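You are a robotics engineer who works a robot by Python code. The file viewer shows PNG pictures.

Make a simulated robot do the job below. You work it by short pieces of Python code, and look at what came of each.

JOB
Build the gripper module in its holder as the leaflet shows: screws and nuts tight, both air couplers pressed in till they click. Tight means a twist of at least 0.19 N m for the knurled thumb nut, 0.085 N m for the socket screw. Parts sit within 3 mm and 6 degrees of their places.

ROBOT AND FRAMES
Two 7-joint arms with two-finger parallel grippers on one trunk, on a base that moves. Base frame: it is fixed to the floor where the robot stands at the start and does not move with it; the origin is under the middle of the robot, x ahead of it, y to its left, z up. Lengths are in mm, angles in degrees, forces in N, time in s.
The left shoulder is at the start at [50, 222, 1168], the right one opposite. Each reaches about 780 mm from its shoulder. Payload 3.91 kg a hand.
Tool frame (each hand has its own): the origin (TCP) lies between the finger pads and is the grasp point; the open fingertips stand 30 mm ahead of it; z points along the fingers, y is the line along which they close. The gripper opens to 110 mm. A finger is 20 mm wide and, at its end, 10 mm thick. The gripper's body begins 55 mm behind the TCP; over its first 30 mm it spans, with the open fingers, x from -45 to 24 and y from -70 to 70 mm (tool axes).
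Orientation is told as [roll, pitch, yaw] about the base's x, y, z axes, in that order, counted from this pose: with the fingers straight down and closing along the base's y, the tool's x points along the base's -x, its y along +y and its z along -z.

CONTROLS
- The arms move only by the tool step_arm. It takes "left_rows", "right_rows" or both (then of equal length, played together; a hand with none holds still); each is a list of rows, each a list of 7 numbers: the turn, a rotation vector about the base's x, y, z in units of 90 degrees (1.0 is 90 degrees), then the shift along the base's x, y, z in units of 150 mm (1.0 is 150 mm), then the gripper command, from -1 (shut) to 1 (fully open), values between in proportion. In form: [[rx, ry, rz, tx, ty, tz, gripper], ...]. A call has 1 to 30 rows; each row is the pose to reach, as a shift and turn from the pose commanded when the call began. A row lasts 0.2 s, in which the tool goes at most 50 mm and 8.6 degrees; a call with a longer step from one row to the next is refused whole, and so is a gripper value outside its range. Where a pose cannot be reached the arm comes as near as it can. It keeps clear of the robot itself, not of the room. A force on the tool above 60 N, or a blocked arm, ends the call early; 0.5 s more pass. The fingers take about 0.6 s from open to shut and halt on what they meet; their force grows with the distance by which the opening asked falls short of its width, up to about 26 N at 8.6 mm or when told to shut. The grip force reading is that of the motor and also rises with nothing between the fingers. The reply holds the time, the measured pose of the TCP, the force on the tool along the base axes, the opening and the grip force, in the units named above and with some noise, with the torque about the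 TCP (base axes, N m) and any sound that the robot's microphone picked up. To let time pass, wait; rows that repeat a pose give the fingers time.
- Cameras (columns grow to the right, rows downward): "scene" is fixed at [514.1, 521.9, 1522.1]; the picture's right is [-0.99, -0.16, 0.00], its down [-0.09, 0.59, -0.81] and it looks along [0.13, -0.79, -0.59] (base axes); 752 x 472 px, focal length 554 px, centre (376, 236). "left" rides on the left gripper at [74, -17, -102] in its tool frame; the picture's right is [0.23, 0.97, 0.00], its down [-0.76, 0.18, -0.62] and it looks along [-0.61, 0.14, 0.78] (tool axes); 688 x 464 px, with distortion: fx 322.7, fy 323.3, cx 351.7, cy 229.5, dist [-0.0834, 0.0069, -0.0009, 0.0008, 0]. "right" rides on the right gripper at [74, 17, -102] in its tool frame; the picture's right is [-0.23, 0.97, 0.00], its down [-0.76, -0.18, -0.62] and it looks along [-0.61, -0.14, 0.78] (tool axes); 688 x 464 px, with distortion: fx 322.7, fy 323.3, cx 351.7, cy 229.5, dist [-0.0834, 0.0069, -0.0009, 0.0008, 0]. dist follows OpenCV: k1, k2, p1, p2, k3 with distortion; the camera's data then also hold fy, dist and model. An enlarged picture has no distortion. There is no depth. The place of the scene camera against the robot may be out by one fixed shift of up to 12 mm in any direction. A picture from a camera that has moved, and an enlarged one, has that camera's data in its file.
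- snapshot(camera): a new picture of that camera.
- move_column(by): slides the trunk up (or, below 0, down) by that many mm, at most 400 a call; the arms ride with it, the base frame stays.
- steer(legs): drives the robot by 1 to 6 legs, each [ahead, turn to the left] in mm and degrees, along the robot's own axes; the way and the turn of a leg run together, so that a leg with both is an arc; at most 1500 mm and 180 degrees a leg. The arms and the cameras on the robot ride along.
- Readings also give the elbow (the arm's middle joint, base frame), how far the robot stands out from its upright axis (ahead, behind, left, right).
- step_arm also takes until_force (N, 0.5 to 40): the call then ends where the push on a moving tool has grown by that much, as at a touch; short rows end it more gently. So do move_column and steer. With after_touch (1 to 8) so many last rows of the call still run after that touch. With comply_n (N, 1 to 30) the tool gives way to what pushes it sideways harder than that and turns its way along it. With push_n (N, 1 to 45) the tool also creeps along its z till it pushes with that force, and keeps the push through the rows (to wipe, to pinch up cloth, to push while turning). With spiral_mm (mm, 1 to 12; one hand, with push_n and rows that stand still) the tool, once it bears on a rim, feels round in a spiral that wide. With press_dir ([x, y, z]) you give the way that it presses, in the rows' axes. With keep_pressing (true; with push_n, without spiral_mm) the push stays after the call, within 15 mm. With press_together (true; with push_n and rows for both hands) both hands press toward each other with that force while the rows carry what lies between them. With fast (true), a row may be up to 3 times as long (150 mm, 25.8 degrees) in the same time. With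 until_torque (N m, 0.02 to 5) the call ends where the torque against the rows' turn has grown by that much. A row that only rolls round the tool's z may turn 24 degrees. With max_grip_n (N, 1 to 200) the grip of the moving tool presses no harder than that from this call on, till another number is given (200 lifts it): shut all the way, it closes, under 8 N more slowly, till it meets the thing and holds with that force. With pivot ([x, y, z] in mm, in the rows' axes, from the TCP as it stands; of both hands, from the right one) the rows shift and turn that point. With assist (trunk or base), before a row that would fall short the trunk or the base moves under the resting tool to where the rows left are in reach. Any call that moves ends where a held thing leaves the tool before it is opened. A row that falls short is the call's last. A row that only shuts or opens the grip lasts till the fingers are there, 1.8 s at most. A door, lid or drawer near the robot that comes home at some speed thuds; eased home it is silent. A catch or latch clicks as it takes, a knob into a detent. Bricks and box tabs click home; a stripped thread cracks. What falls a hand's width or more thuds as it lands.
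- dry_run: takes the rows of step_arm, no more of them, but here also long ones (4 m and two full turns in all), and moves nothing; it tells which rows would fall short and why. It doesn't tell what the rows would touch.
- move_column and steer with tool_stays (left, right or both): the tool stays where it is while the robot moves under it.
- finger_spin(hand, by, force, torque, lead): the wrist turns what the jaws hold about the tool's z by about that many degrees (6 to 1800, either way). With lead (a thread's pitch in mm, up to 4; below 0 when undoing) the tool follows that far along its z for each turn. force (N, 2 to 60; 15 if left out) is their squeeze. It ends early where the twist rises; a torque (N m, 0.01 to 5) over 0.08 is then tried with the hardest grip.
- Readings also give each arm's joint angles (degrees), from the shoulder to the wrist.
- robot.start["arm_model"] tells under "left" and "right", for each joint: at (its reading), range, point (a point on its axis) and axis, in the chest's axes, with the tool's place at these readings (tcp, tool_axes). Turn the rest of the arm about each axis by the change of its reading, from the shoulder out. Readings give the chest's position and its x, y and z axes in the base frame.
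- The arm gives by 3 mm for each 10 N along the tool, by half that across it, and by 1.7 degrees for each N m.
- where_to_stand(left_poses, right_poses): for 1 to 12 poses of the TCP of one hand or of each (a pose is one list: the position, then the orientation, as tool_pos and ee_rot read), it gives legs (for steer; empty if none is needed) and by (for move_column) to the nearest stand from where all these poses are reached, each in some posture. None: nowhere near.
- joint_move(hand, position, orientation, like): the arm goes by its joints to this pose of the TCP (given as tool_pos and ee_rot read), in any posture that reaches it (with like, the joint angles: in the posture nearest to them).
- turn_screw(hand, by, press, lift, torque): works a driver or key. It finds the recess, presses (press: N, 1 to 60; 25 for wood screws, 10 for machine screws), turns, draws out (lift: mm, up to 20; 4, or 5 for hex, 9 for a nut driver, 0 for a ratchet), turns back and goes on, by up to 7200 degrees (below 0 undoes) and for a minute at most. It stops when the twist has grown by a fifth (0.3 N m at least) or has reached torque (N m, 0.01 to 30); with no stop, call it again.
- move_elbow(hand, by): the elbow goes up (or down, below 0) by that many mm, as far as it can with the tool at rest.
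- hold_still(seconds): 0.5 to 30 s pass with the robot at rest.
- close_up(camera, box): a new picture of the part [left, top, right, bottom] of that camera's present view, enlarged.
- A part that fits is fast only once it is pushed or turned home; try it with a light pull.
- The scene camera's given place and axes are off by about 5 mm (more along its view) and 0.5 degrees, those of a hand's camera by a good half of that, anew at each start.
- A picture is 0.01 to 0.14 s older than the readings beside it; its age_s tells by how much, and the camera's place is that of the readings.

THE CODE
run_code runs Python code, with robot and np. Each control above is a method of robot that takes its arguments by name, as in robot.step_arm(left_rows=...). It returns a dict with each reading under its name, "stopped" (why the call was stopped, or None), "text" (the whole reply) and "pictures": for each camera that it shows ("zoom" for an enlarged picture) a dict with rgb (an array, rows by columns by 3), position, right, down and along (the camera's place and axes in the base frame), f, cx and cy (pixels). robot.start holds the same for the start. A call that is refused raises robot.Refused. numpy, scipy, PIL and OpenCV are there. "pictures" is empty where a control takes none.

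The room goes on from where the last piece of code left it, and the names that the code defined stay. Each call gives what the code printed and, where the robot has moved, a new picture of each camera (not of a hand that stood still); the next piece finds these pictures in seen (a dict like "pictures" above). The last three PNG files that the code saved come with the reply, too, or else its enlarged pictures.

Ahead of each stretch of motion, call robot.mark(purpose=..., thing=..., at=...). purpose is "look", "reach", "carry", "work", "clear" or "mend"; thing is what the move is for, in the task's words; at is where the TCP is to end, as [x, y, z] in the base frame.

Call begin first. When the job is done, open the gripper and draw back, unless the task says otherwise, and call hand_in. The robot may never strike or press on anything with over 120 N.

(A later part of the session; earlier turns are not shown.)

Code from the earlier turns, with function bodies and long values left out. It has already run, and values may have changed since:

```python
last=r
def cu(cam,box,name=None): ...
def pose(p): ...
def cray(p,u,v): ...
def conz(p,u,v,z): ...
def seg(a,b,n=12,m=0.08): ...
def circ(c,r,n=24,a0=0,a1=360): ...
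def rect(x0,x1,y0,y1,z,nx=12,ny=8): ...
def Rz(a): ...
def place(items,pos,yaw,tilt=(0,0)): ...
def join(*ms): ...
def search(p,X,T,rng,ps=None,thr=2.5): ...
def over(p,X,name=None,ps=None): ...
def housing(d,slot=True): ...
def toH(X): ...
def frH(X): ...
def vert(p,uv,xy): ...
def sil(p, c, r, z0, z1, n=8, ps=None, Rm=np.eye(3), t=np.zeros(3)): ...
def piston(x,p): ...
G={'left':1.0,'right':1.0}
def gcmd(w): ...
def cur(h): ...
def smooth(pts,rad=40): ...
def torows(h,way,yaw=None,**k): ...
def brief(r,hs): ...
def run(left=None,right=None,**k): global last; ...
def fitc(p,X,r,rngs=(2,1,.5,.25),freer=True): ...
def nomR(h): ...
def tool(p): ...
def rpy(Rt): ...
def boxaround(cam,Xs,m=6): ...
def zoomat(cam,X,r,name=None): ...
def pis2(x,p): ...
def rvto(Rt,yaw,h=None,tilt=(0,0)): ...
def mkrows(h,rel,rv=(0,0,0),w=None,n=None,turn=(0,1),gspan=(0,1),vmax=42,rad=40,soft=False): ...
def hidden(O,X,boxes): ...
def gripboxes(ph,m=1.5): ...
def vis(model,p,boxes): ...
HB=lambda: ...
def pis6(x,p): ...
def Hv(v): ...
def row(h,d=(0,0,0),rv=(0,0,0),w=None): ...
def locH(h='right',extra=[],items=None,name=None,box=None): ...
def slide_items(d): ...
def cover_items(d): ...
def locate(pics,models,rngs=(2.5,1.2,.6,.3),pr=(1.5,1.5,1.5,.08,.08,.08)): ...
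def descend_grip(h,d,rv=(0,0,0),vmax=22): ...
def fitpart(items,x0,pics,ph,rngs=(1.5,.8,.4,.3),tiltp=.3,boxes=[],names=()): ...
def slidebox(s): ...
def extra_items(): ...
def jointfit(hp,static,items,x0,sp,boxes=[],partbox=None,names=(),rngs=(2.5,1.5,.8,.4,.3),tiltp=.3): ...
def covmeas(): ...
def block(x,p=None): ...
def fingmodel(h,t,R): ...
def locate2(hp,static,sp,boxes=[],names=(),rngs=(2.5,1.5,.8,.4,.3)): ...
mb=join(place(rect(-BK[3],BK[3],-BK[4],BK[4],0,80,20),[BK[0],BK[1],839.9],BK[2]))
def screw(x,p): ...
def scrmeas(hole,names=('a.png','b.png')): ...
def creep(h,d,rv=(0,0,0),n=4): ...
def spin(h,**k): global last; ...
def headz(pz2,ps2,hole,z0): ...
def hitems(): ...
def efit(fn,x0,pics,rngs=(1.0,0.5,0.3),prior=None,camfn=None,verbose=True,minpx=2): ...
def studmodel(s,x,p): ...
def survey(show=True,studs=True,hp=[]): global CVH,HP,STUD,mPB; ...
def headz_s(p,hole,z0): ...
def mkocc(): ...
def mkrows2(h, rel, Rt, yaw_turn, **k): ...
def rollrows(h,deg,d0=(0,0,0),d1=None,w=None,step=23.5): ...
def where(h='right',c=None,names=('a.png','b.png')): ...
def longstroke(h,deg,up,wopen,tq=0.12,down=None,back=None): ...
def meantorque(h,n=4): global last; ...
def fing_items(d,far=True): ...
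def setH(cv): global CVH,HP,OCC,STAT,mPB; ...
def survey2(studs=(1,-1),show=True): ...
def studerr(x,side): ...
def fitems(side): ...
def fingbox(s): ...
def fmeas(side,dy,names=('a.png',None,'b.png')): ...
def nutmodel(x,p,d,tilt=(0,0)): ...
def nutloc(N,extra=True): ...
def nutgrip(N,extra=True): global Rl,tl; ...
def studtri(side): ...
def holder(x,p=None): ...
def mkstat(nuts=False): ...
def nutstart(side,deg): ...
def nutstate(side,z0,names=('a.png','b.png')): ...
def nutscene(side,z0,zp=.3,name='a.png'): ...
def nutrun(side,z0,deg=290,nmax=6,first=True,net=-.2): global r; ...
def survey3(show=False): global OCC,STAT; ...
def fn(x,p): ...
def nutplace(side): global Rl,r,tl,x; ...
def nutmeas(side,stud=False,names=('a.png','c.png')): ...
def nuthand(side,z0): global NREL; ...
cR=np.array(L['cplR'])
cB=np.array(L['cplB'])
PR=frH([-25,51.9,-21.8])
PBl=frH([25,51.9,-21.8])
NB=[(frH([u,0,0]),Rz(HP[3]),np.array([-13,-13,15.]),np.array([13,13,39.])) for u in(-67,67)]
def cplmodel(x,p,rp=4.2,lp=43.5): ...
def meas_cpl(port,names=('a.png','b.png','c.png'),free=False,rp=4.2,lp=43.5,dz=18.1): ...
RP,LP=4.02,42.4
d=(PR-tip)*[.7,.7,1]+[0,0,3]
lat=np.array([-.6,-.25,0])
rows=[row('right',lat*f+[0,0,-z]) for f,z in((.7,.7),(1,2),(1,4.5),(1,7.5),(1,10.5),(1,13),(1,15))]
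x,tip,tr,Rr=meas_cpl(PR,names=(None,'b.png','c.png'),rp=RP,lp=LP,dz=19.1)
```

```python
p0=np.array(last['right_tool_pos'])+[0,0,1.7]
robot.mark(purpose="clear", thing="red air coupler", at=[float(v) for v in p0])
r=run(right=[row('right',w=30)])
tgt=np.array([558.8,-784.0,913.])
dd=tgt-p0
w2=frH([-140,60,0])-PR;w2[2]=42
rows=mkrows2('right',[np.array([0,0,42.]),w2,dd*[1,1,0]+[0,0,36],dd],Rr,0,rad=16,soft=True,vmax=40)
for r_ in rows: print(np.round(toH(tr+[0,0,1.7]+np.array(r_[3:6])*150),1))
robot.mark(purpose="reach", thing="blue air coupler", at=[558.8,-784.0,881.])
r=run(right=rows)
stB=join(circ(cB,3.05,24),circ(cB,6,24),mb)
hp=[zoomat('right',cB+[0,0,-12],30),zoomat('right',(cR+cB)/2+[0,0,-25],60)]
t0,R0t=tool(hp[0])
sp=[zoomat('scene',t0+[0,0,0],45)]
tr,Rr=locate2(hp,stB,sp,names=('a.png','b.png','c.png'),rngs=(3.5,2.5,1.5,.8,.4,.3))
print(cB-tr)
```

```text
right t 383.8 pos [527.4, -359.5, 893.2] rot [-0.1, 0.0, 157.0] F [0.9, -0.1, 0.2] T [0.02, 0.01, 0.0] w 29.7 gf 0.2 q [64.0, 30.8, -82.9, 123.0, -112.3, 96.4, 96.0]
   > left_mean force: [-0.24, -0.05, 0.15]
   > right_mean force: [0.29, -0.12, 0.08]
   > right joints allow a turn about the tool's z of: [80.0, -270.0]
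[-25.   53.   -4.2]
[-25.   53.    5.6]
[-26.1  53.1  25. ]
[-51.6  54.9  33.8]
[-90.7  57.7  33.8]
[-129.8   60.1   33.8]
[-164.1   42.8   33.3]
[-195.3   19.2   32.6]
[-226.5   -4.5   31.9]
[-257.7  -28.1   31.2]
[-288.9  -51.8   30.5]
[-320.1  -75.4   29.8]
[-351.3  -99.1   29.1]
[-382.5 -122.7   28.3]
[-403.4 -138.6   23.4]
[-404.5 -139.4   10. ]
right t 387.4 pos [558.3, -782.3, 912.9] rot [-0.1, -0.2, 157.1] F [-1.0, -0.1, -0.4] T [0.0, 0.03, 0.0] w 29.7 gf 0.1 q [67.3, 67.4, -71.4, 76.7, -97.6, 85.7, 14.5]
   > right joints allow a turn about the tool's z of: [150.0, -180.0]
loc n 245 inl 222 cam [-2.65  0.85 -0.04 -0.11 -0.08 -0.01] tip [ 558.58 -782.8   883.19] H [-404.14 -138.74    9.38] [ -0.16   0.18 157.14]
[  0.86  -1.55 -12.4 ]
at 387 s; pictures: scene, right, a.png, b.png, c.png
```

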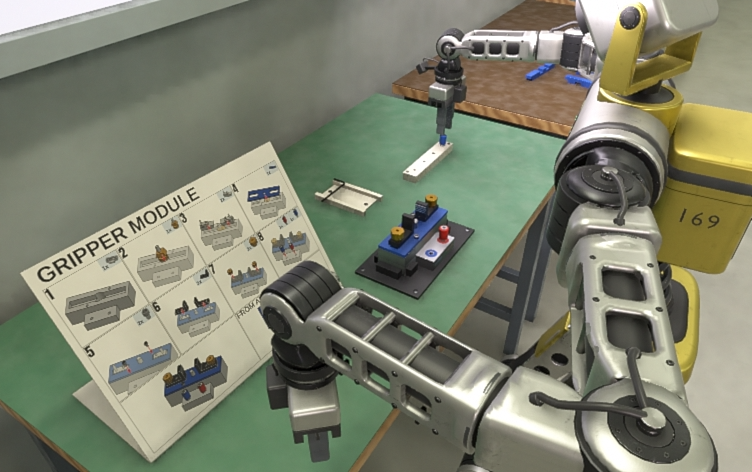

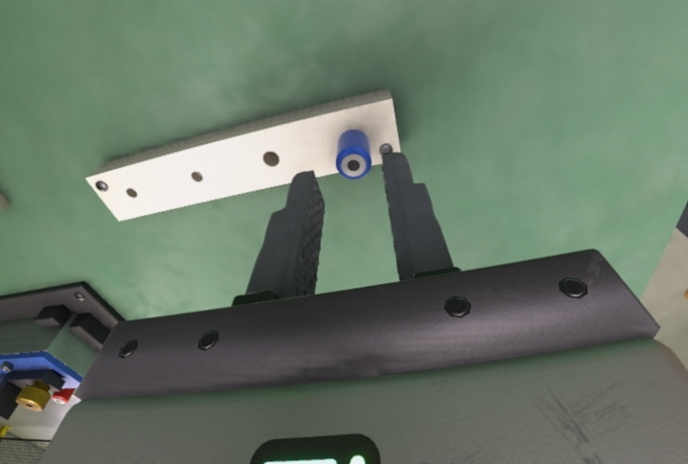

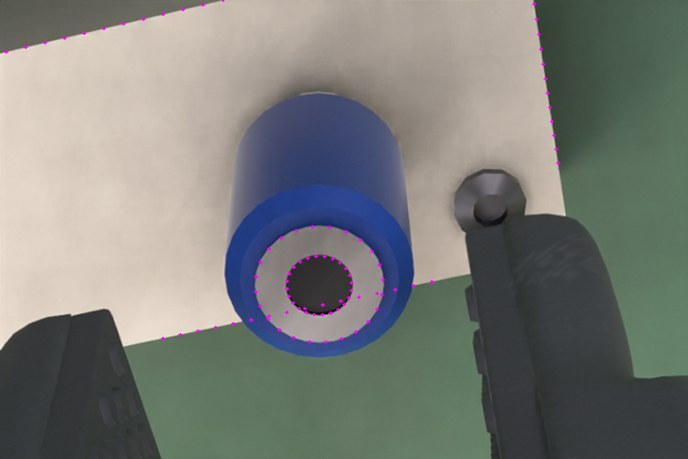

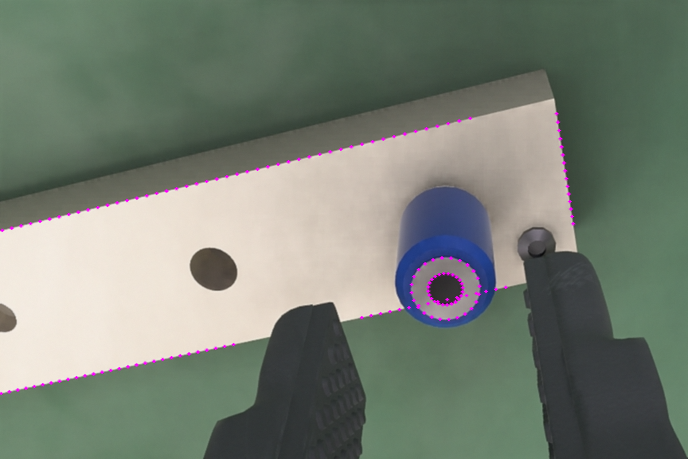

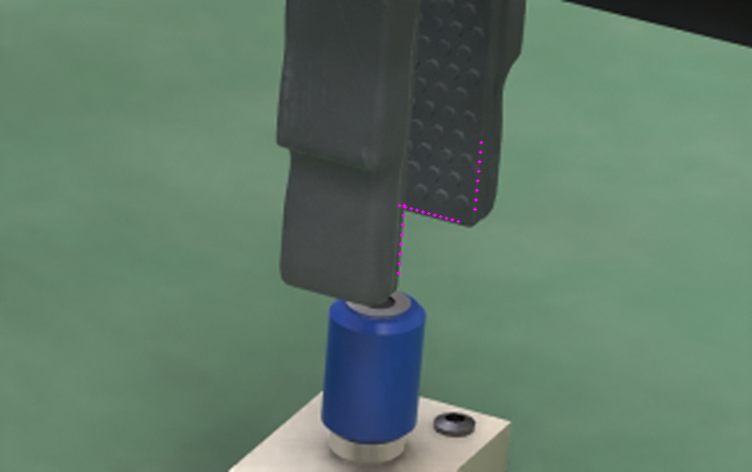

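```python
d=(cB-tr)*[.7,.7,1]+[0,0,-19]
robot.mark(purpose="reach", thing="blue air coupler", at=[float(v) for v in np.array(last['right_tool_pos'])+d])
r=descend_grip('right',d,rv=rvto(Rr,157.2)*.5)
hp=[zoomat('right',cB+[0,0,-12],30),zoomat('right',(cR+cB)/2+[0,0,-25],60)]
t0,R0t=tool(hp[0])
sp=[zoomat('scene',t0+[0,0,10],45)]
tr,Rr=locate2(hp,stB,sp,names=('a.png',None,'c.png'))
print(cB-tr)
# the way to the blue port passes the red coupler on the robot's side
top_t=PBl+[0,0,LP+16]
dd=top_t-cB
w1=np.array([0,0,62.]);w2=frH([-150,62,0])-cB;w2[2]=70;w3=frH([25,51.9,0])-cB;w3[2]=70
rows=mkrows2('right',[w1,w2,w3,dd],Rr,0,rad=20,soft=True,vmax=38)
for r_ in rows: print(np.round(toH(cB+[0,0,-LP]+np.array(r_[3:6])*150),1))
print(robot.dry_run(right_rows=rows+[rows[-1][:5]+[rows[-1][5]-32/150,-1]])['text'])
```

```text
right t 389.1 pos [558.9, -783.9, 882.4] rot [0.2, -0.4, 157.1] F [0.6, -0.8, -1.0] T [-0.04, -0.01, -0.02] w 16.7 gf 26.3 q [64.4, 65.7, -72.4, 74.2, -98.5, 82.0, 14.0]
   > left_mean force: [0.11, 0.4, 0.19]
   > right_mean force: [-0.22, -0.62, 0.17]
   > right joints allow a turn about the tool's z of: [160.0, -180.0]
loc n 159 inl 129 cam [-0.67 -0.03  0.09 -0.    0.03 -0.06] tip [ 559.84 -783.23  852.42] H [-404.06 -140.07  -21.39] [  0.09  -0.27 157.08]
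[-0.4  -1.12 18.37]
[-405.2 -140.1  -41.7]
[-405.2 -140.1  -32.5]
[-405.2 -140.1  -14. ]
[-400.9 -136.7   12.2]
[-372.9 -114.5   17.6]
[-343.9  -91.6   18.5]
[-315.   -68.7   19.4]
[-286.1  -45.7   20.3]
[-257.1  -22.8   21.2]
[-228.2    0.1   22.1]
[-199.3   23.    23. ]
[-170.3   45.9   23.9]
[-137.3   60.8   24.6]
[-100.5   59.1   24.6]
[-63.6  57.   24.6]
[-26.8  54.9  24.6]
[10.1 52.8 24.3]
[25.  51.9  7.1]
[25.  51.9 -5.8]
every row is in reach
at 389 s; pictures: scene, right, a.png, c.png
```

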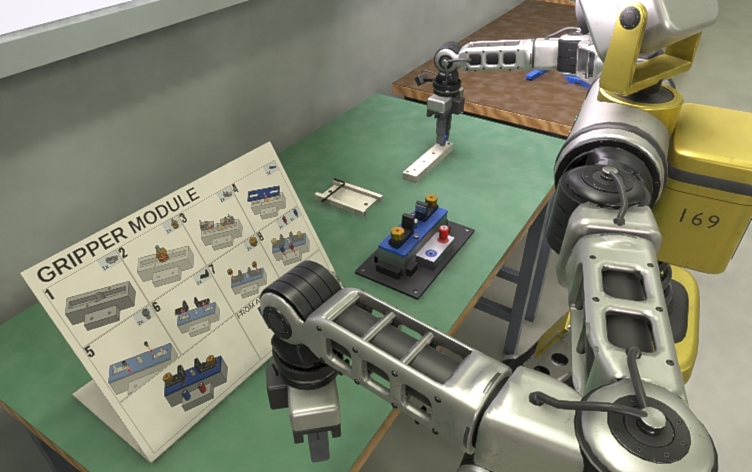

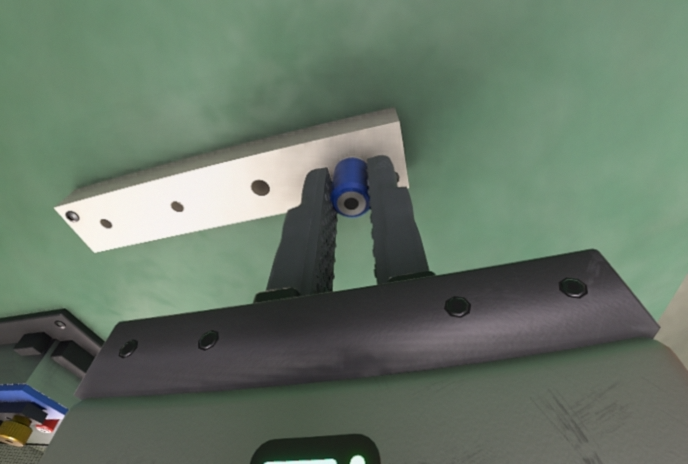

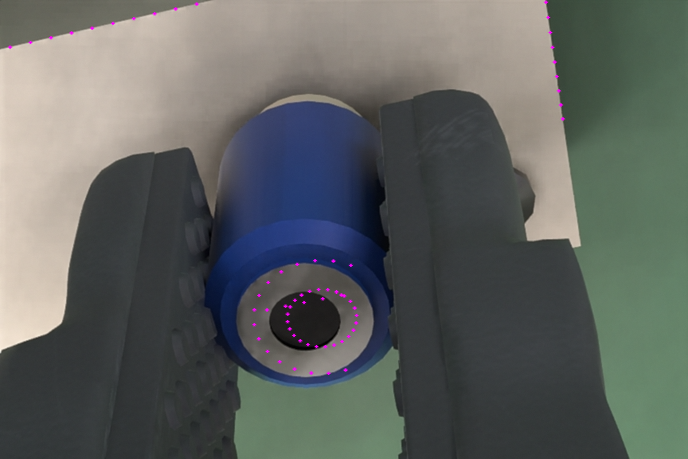

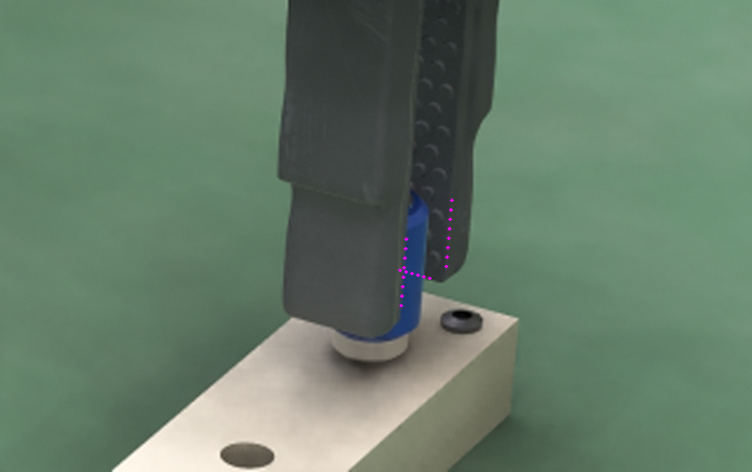

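```python
cB2=tr+[.6,-.1,18.4]
dd=PBl+[0,0,LP+16]-cB2
w3=dd*[1,1,0]+[0,0,70]
rows=mkrows2('right',[w1,w2,w3,dd],Rr,0,rad=20,soft=True,vmax=38)
pre=[row('right',(0,0,z)) for z in (2,7,14,24,40)]
robot.mark(purpose="carry", thing="blue air coupler", at=[float(v) for v in np.array(last['right_tool_pos'])+dd])
r=run(right=pre+rows[3:])
NB=NB[:2]+[(PR,np.eye(3),np.array([-9.5,-9.5,0.5]),np.array([9.5,9.5,32.]))]
x,tip,tr,Rr=meas_cpl(PBl,rp=RP,lp=LP,dz=18.6)
```

```text
right t 393.8 pos [546.7, -313.3, 923.4] rot [0.0, 0.2, 157.1] F [-0.7, -0.3, -0.7] T [0.03, -0.01, 0.0] w 16.7 gf 26.1 q [71.5, 20.9, -84.5, 117.6, -106.1, 96.8, 101.4]
   > right joints allow a turn about the tool's z of: [80.0, -270.0]
loc n 118 inl 96 cam [-0.71  0.   -0.06 -0.07 -0.05 -0.04] tip [ 546.35 -314.62  893.2 ] H [23.19 52.89 19.39] [ -0.13   0.31 157.04]
fit n 92 inl 92
cpl [ 546.65 -314.56  912.08   -0.54    0.17] top-tip [ 0.3   0.06 18.89] | port - plug end [  1.43   1.62 -17.68]
at 394 s; pictures: scene, right, a.png, b.png, c.png
```

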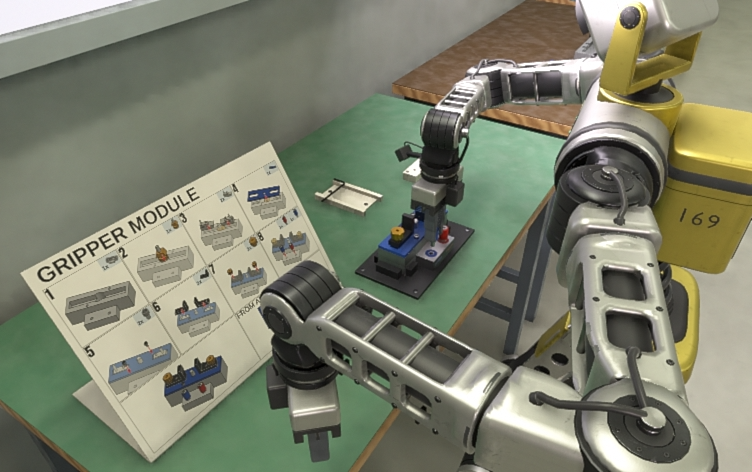

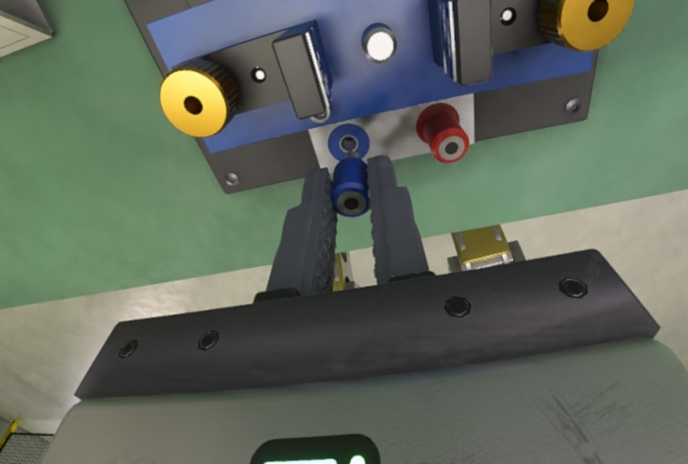

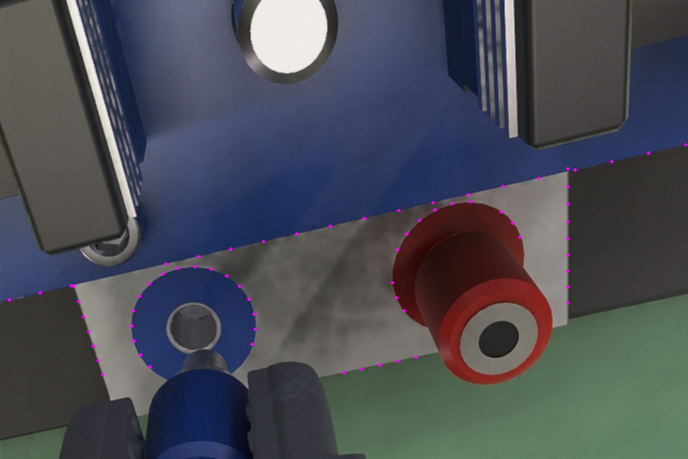

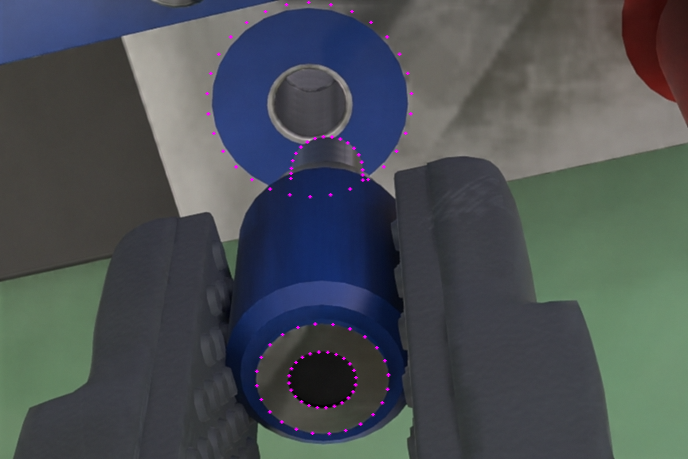

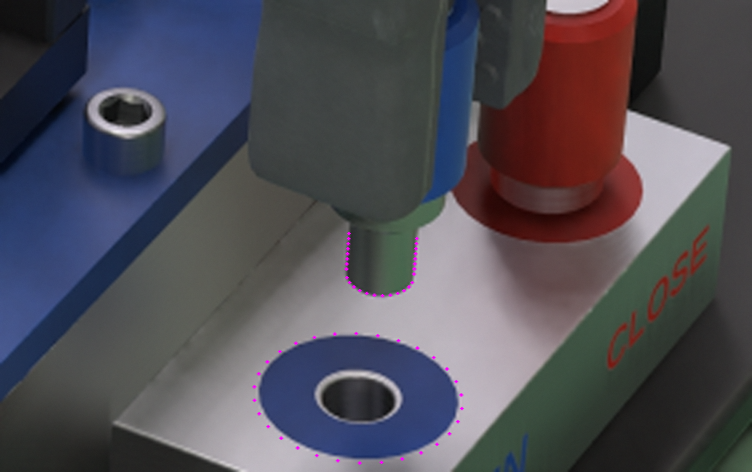

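```python
off=tip-x[:3]
d=(PBl-tip)*[.7,.7,1]+[0,0,3]
robot.mark(purpose="carry", thing="blue air coupler", at=[float(v) for v in np.array(last['right_tool_pos'])+d])
r=run(right=creep('right',d,n=4))
x,tip,tr,Rr=meas_cpl(PBl,rp=RP,lp=LP,dz=18.9)
print('by top:',PBl-(x[:3]+off))
```

```text
right t 395.1 pos [547.9, -313.1, 906.6] rot [0.0, 0.1, 157.1] F [-0.1, 0.0, -0.5] T [0.0, -0.01, -0.02] w 16.7 gf 25.9 q [70.1, 20.8, -86.0, 116.4, -108.3, 95.3, 100.5]
   > right joints allow a turn about the tool's z of: [80.0, -270.0]
loc n 86 inl 67 cam [-1.73  0.07  0.6  -0.06 -0.05 -0.04] tip [ 548.21 -313.69  877.48] H [24.77 51.53  3.67] [ -0.04   0.27 157.12]
fit n 92 inl 87
cpl [ 548.55 -313.62  896.41   -0.67    0.19] top-tip [ 0.34  0.06 18.92] | port - plug end [-0.46  0.79 -2.  ]
by top: [-0.47  0.69 -2.  ]
at 395 s; pictures: scene, right, a.png, b.png, c.png
```

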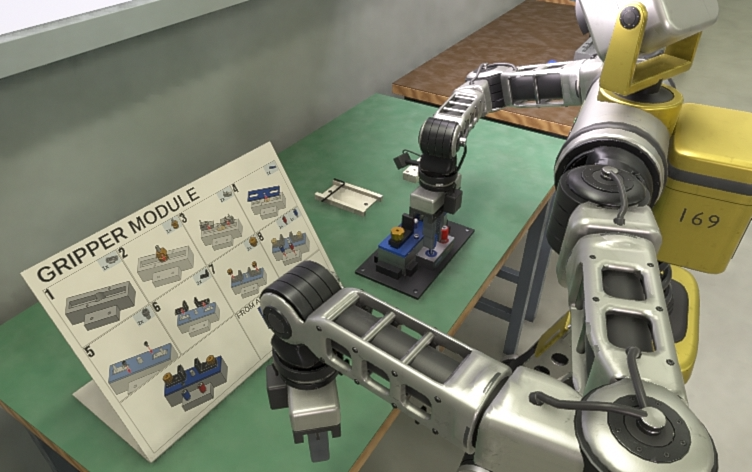

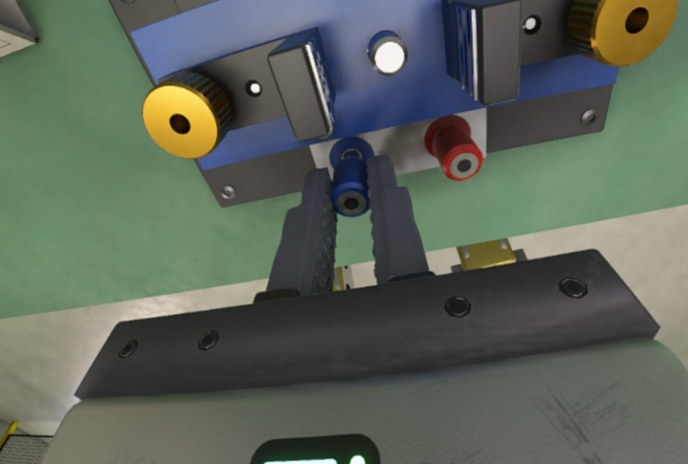

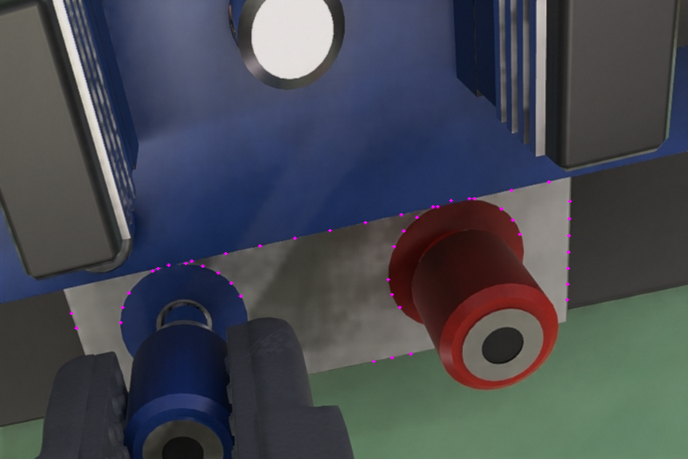

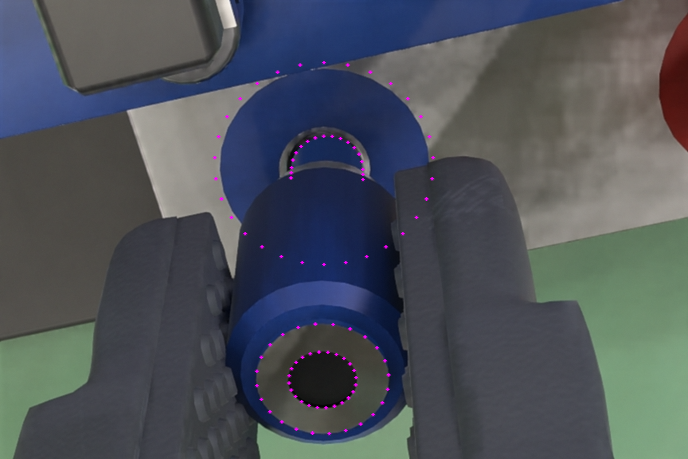

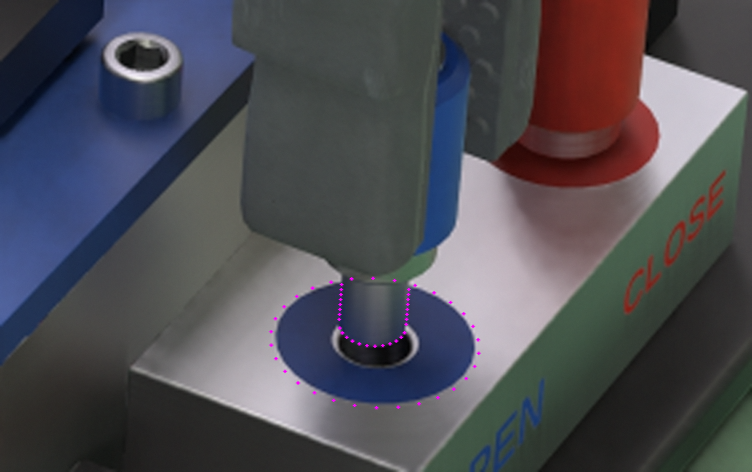

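```python
lat=np.array([-.3,.5,0])
robot.mark(purpose="work", thing="blue air coupler", at=[float(v) for v in np.array(last['right_tool_pos'])+lat+[0,0,-14]])
rows=[row('right',lat*f+[0,0,-z]) for f,z in((.7,.7),(1,2),(1,4.5),(1,7.5),(1,10.5),(1,13.5),(1,16),(1,17.5))]
r=run(right=rows,until_force=14)
s1=zoomat('scene',PBl+[0,0,12],30,'c.png')
```

```text
right t 396.9 pos [547.0, -312.1, 893.8] rot [-0.1, 0.1, 157.1] F [-1.6, -1.2, 10.2] T [0.01, 0.1, -0.05] w 16.6 gf 26.0 q [68.8, 20.9, -87.3, 115.6, -110.1, 93.9, 100.0]
   > right joints allow a turn about the tool's z of: [80.0, -270.0]
   > heard: snap
at 397 s; pictures: scene, right, c.png
```

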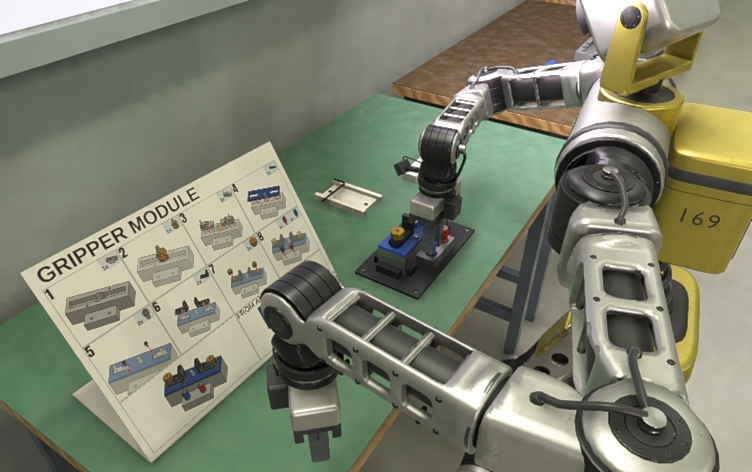

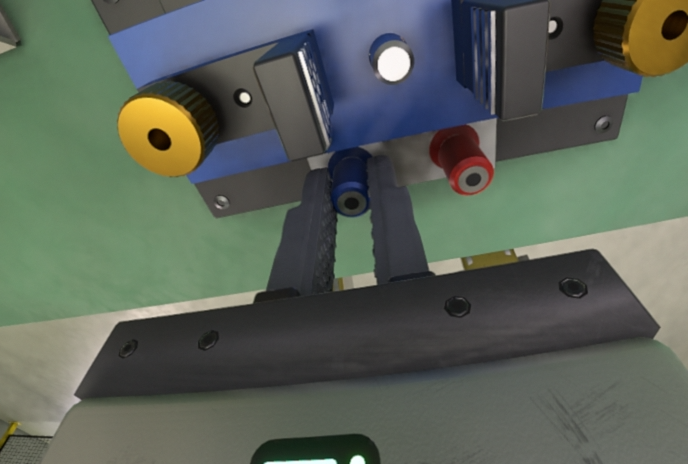

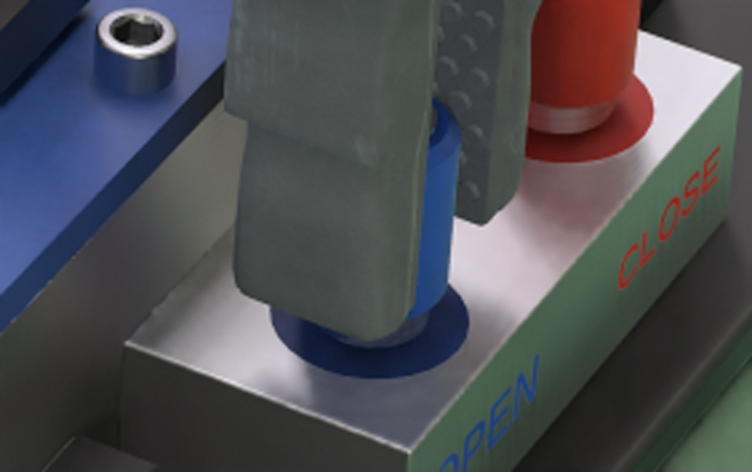

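```python
robot.mark(purpose="work", thing="blue air coupler", at=[float(v) for v in np.array(last['right_tool_pos'])+[0,0,1]])
r=run(right=[row('right',(0,0,z)) for z in (2.5,5,6.2,6.2)])
s1=zoomat('scene',PBl+[0,0,12],30,'c.png')
```

```text
right t 397.8 pos [547.0, -312.1, 893.8] rot [-0.1, 0.1, 157.1] F [-0.1, 0.2, -5.9] T [0.06, 0.02, -0.01] w 16.6 gf 25.6 q [68.8, 20.9, -87.2, 115.7, -110.0, 94.0, 100.1]
   > right joints allow a turn about the tool's z of: [80.0, -270.0]
at 398 s; pictures: scene, c.png
```

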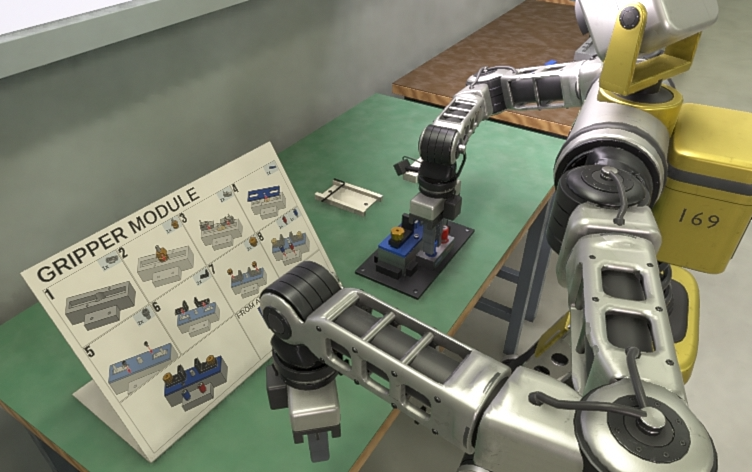

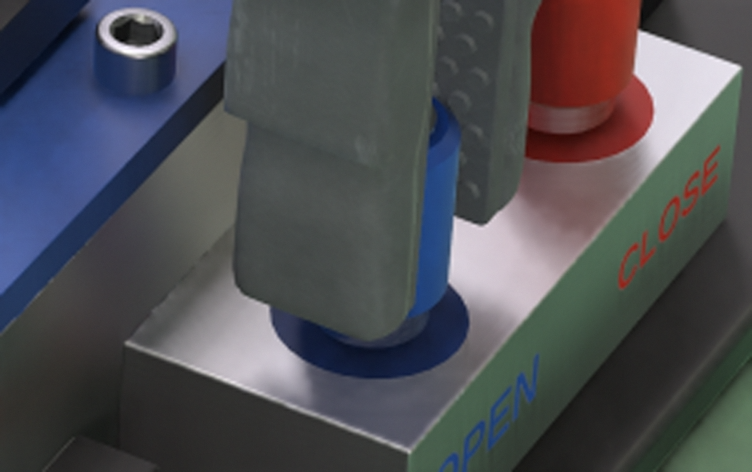

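```python
p0=np.array(last['right_tool_pos'])+[0,0,1.7]
tgt=frH([-25,90,175]);dd=tgt-p0
G0=G['right'];G['right']=gcmd(28)
rows=mkrows('right',[np.array([0,0,55.]),dd],w=60,gspan=(.35,1),rad=25,soft=True,vmax=38)
G['right']=G0
tx=robot.dry_run(right_rows=rows)['text'];print(tx)
if 'every row' in tx:
    robot.mark(purpose="clear", thing="blue air coupler", at=[float(v) for v in tgt])
    r=run(right=[row('right',w=28)])
    r=run(right=rows)
    survey3()
    za=zoomat('scene',frH([0,15,5]),95,'a.png')
    zb=zoomat('right',frH([0,15,5]),95,'b.png')
    zc=cu('scene',[150,335,240,420],'c.png')
```

```text
every row is in reach
right t 398.8 pos [547.1, -312.1, 894.0] rot [-0.1, 0.1, 157.1] F [-0.2, -0.5, 0.1] T [0.03, 0.03, -0.01] w 27.7 gf 0.0 q [68.8, 20.9, -87.2, 115.7, -110.1, 94.0, 100.1]
   > left_mean force: [-0.31, 0.02, -0.04]
   > right_mean force: [0.06, -0.33, -0.13]
   > right joints allow a turn about the tool's z of: [80.0, -270.0]
right t 400.9 pos [492.9, -345.0, 1049.4] rot [-0.2, -0.1, 157.0] F [0.4, -0.4, -0.3] T [0.02, -0.01, 0.01] w 59.7 gf 0.1 q [93.5, 29.0, -77.8, 130.7, -78.6, 98.4, 109.4]
   > right joints allow a turn about the tool's z of: [60.0, -280.0]
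fit n 191 inl 165
housing shift [0.46 0.59 0.  ] 0.07265795869922442
at 401 s; pictures: scene, right, a.png, b.png, c.png
```

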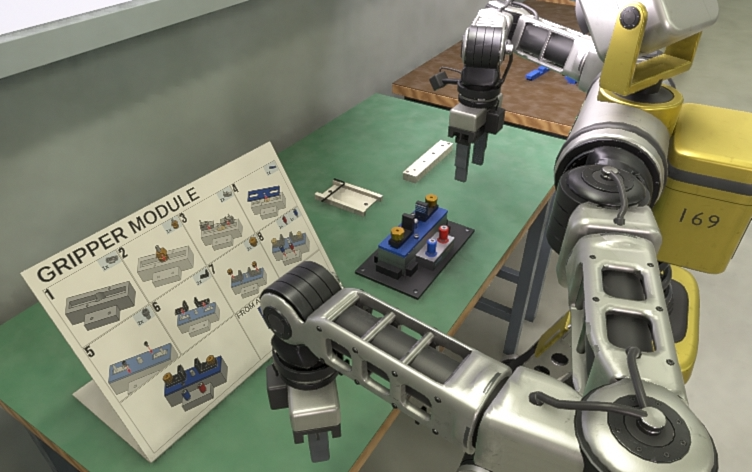

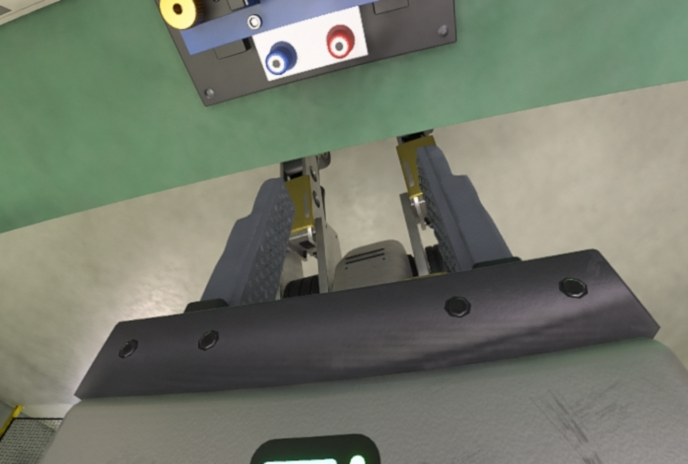

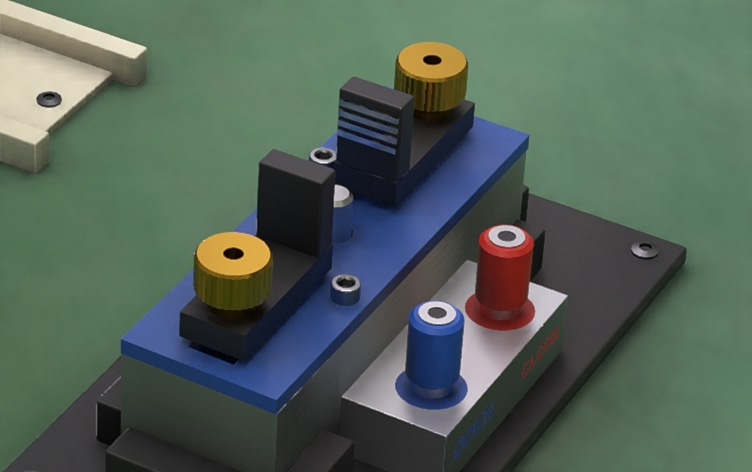

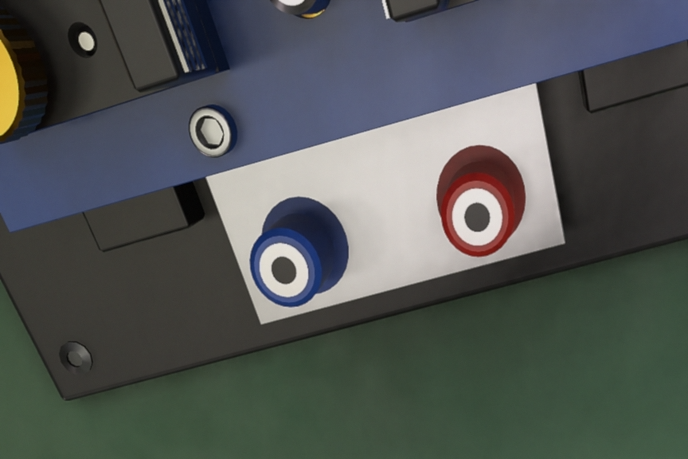

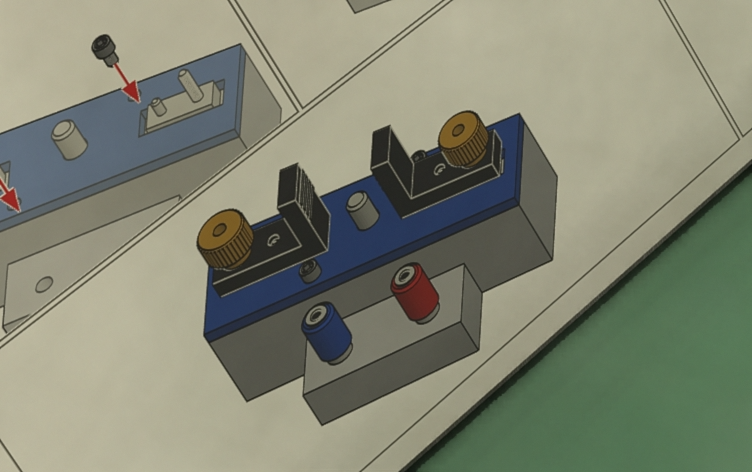

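```python
for nm,Hc,rr in(('nut-',(-67,0,38),3.2),('nut+',(67,0,38),3.2),('screw near',(30,21,12),4.6),('screw far',(-30,-21,12),4.6),('red',(-25,51.9,9.1),3.05),('blue',(25,51.9,9.1),3.05)):
    X=frH(Hc);p=zoomat('scene',X,30)
    uv,xx=fitc(p,X,rr)
    print(nm,np.round(toH([xx[0],xx[1],X[2]])-np.array(Hc),2),round(xx[2],2))
za=zoomat('scene',frH([50,5,18]),42,'a.png')
zb=zoomat('scene',frH([-45,0,22]),42,'b.png')
zc=cu('scene',[300,130,480,240],'c.png')
```

```text
nut- [0.26 0.04 0.  ] 3.3
nut+ [-0.29 -0.62  0.  ] 3.3
screw near [ 0.03 -0.74  0.  ] 3.79
screw far [-0.67  0.27  0.  ] 3.79
red [0.2  0.14 0.  ] 3.11
blue [0.09 0.12 0.  ] 3.11
at 401 s; pictures: a.png, b.png, c.png
```

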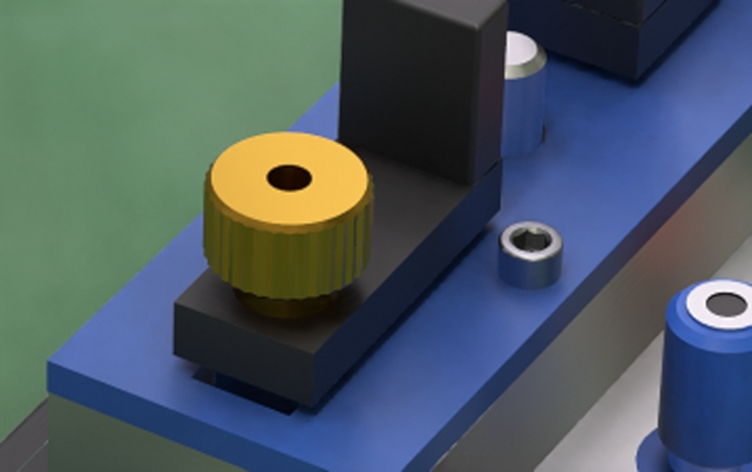

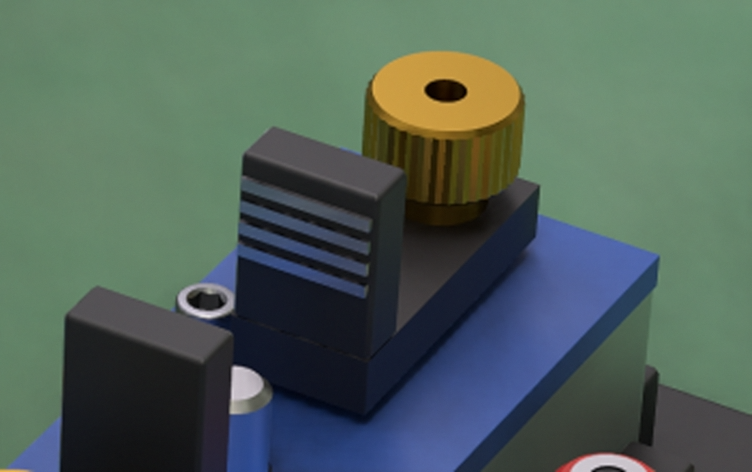

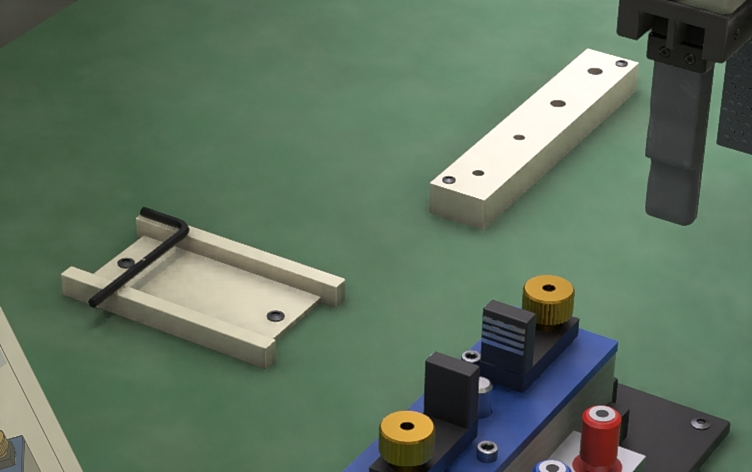

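```python
z=cu('scene',[75,295,185,405],'a.png')
z=cu('scene',[150,225,290,345],'b.png')
z=cu('scene',[20,140,300,345],'c.png')
```

```text
at 401 s; pictures: a.png, b.png, c.png
```

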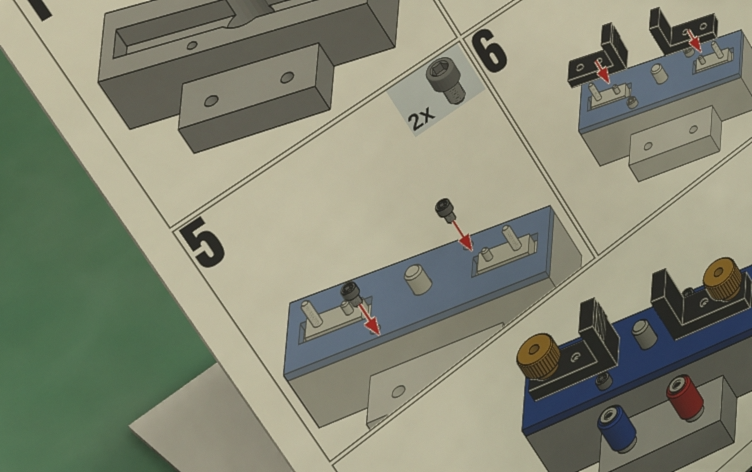

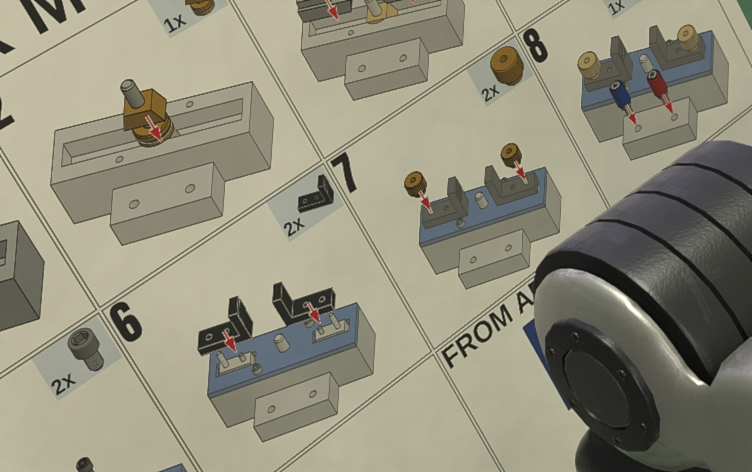

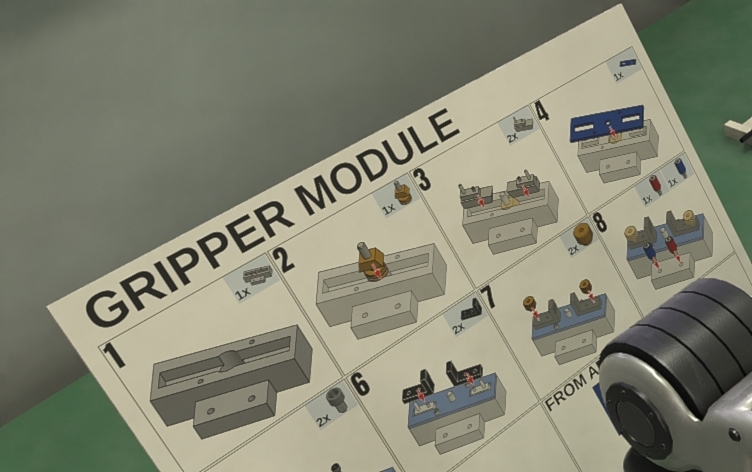

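Request:
hand_in()

```text
Handed in.
```

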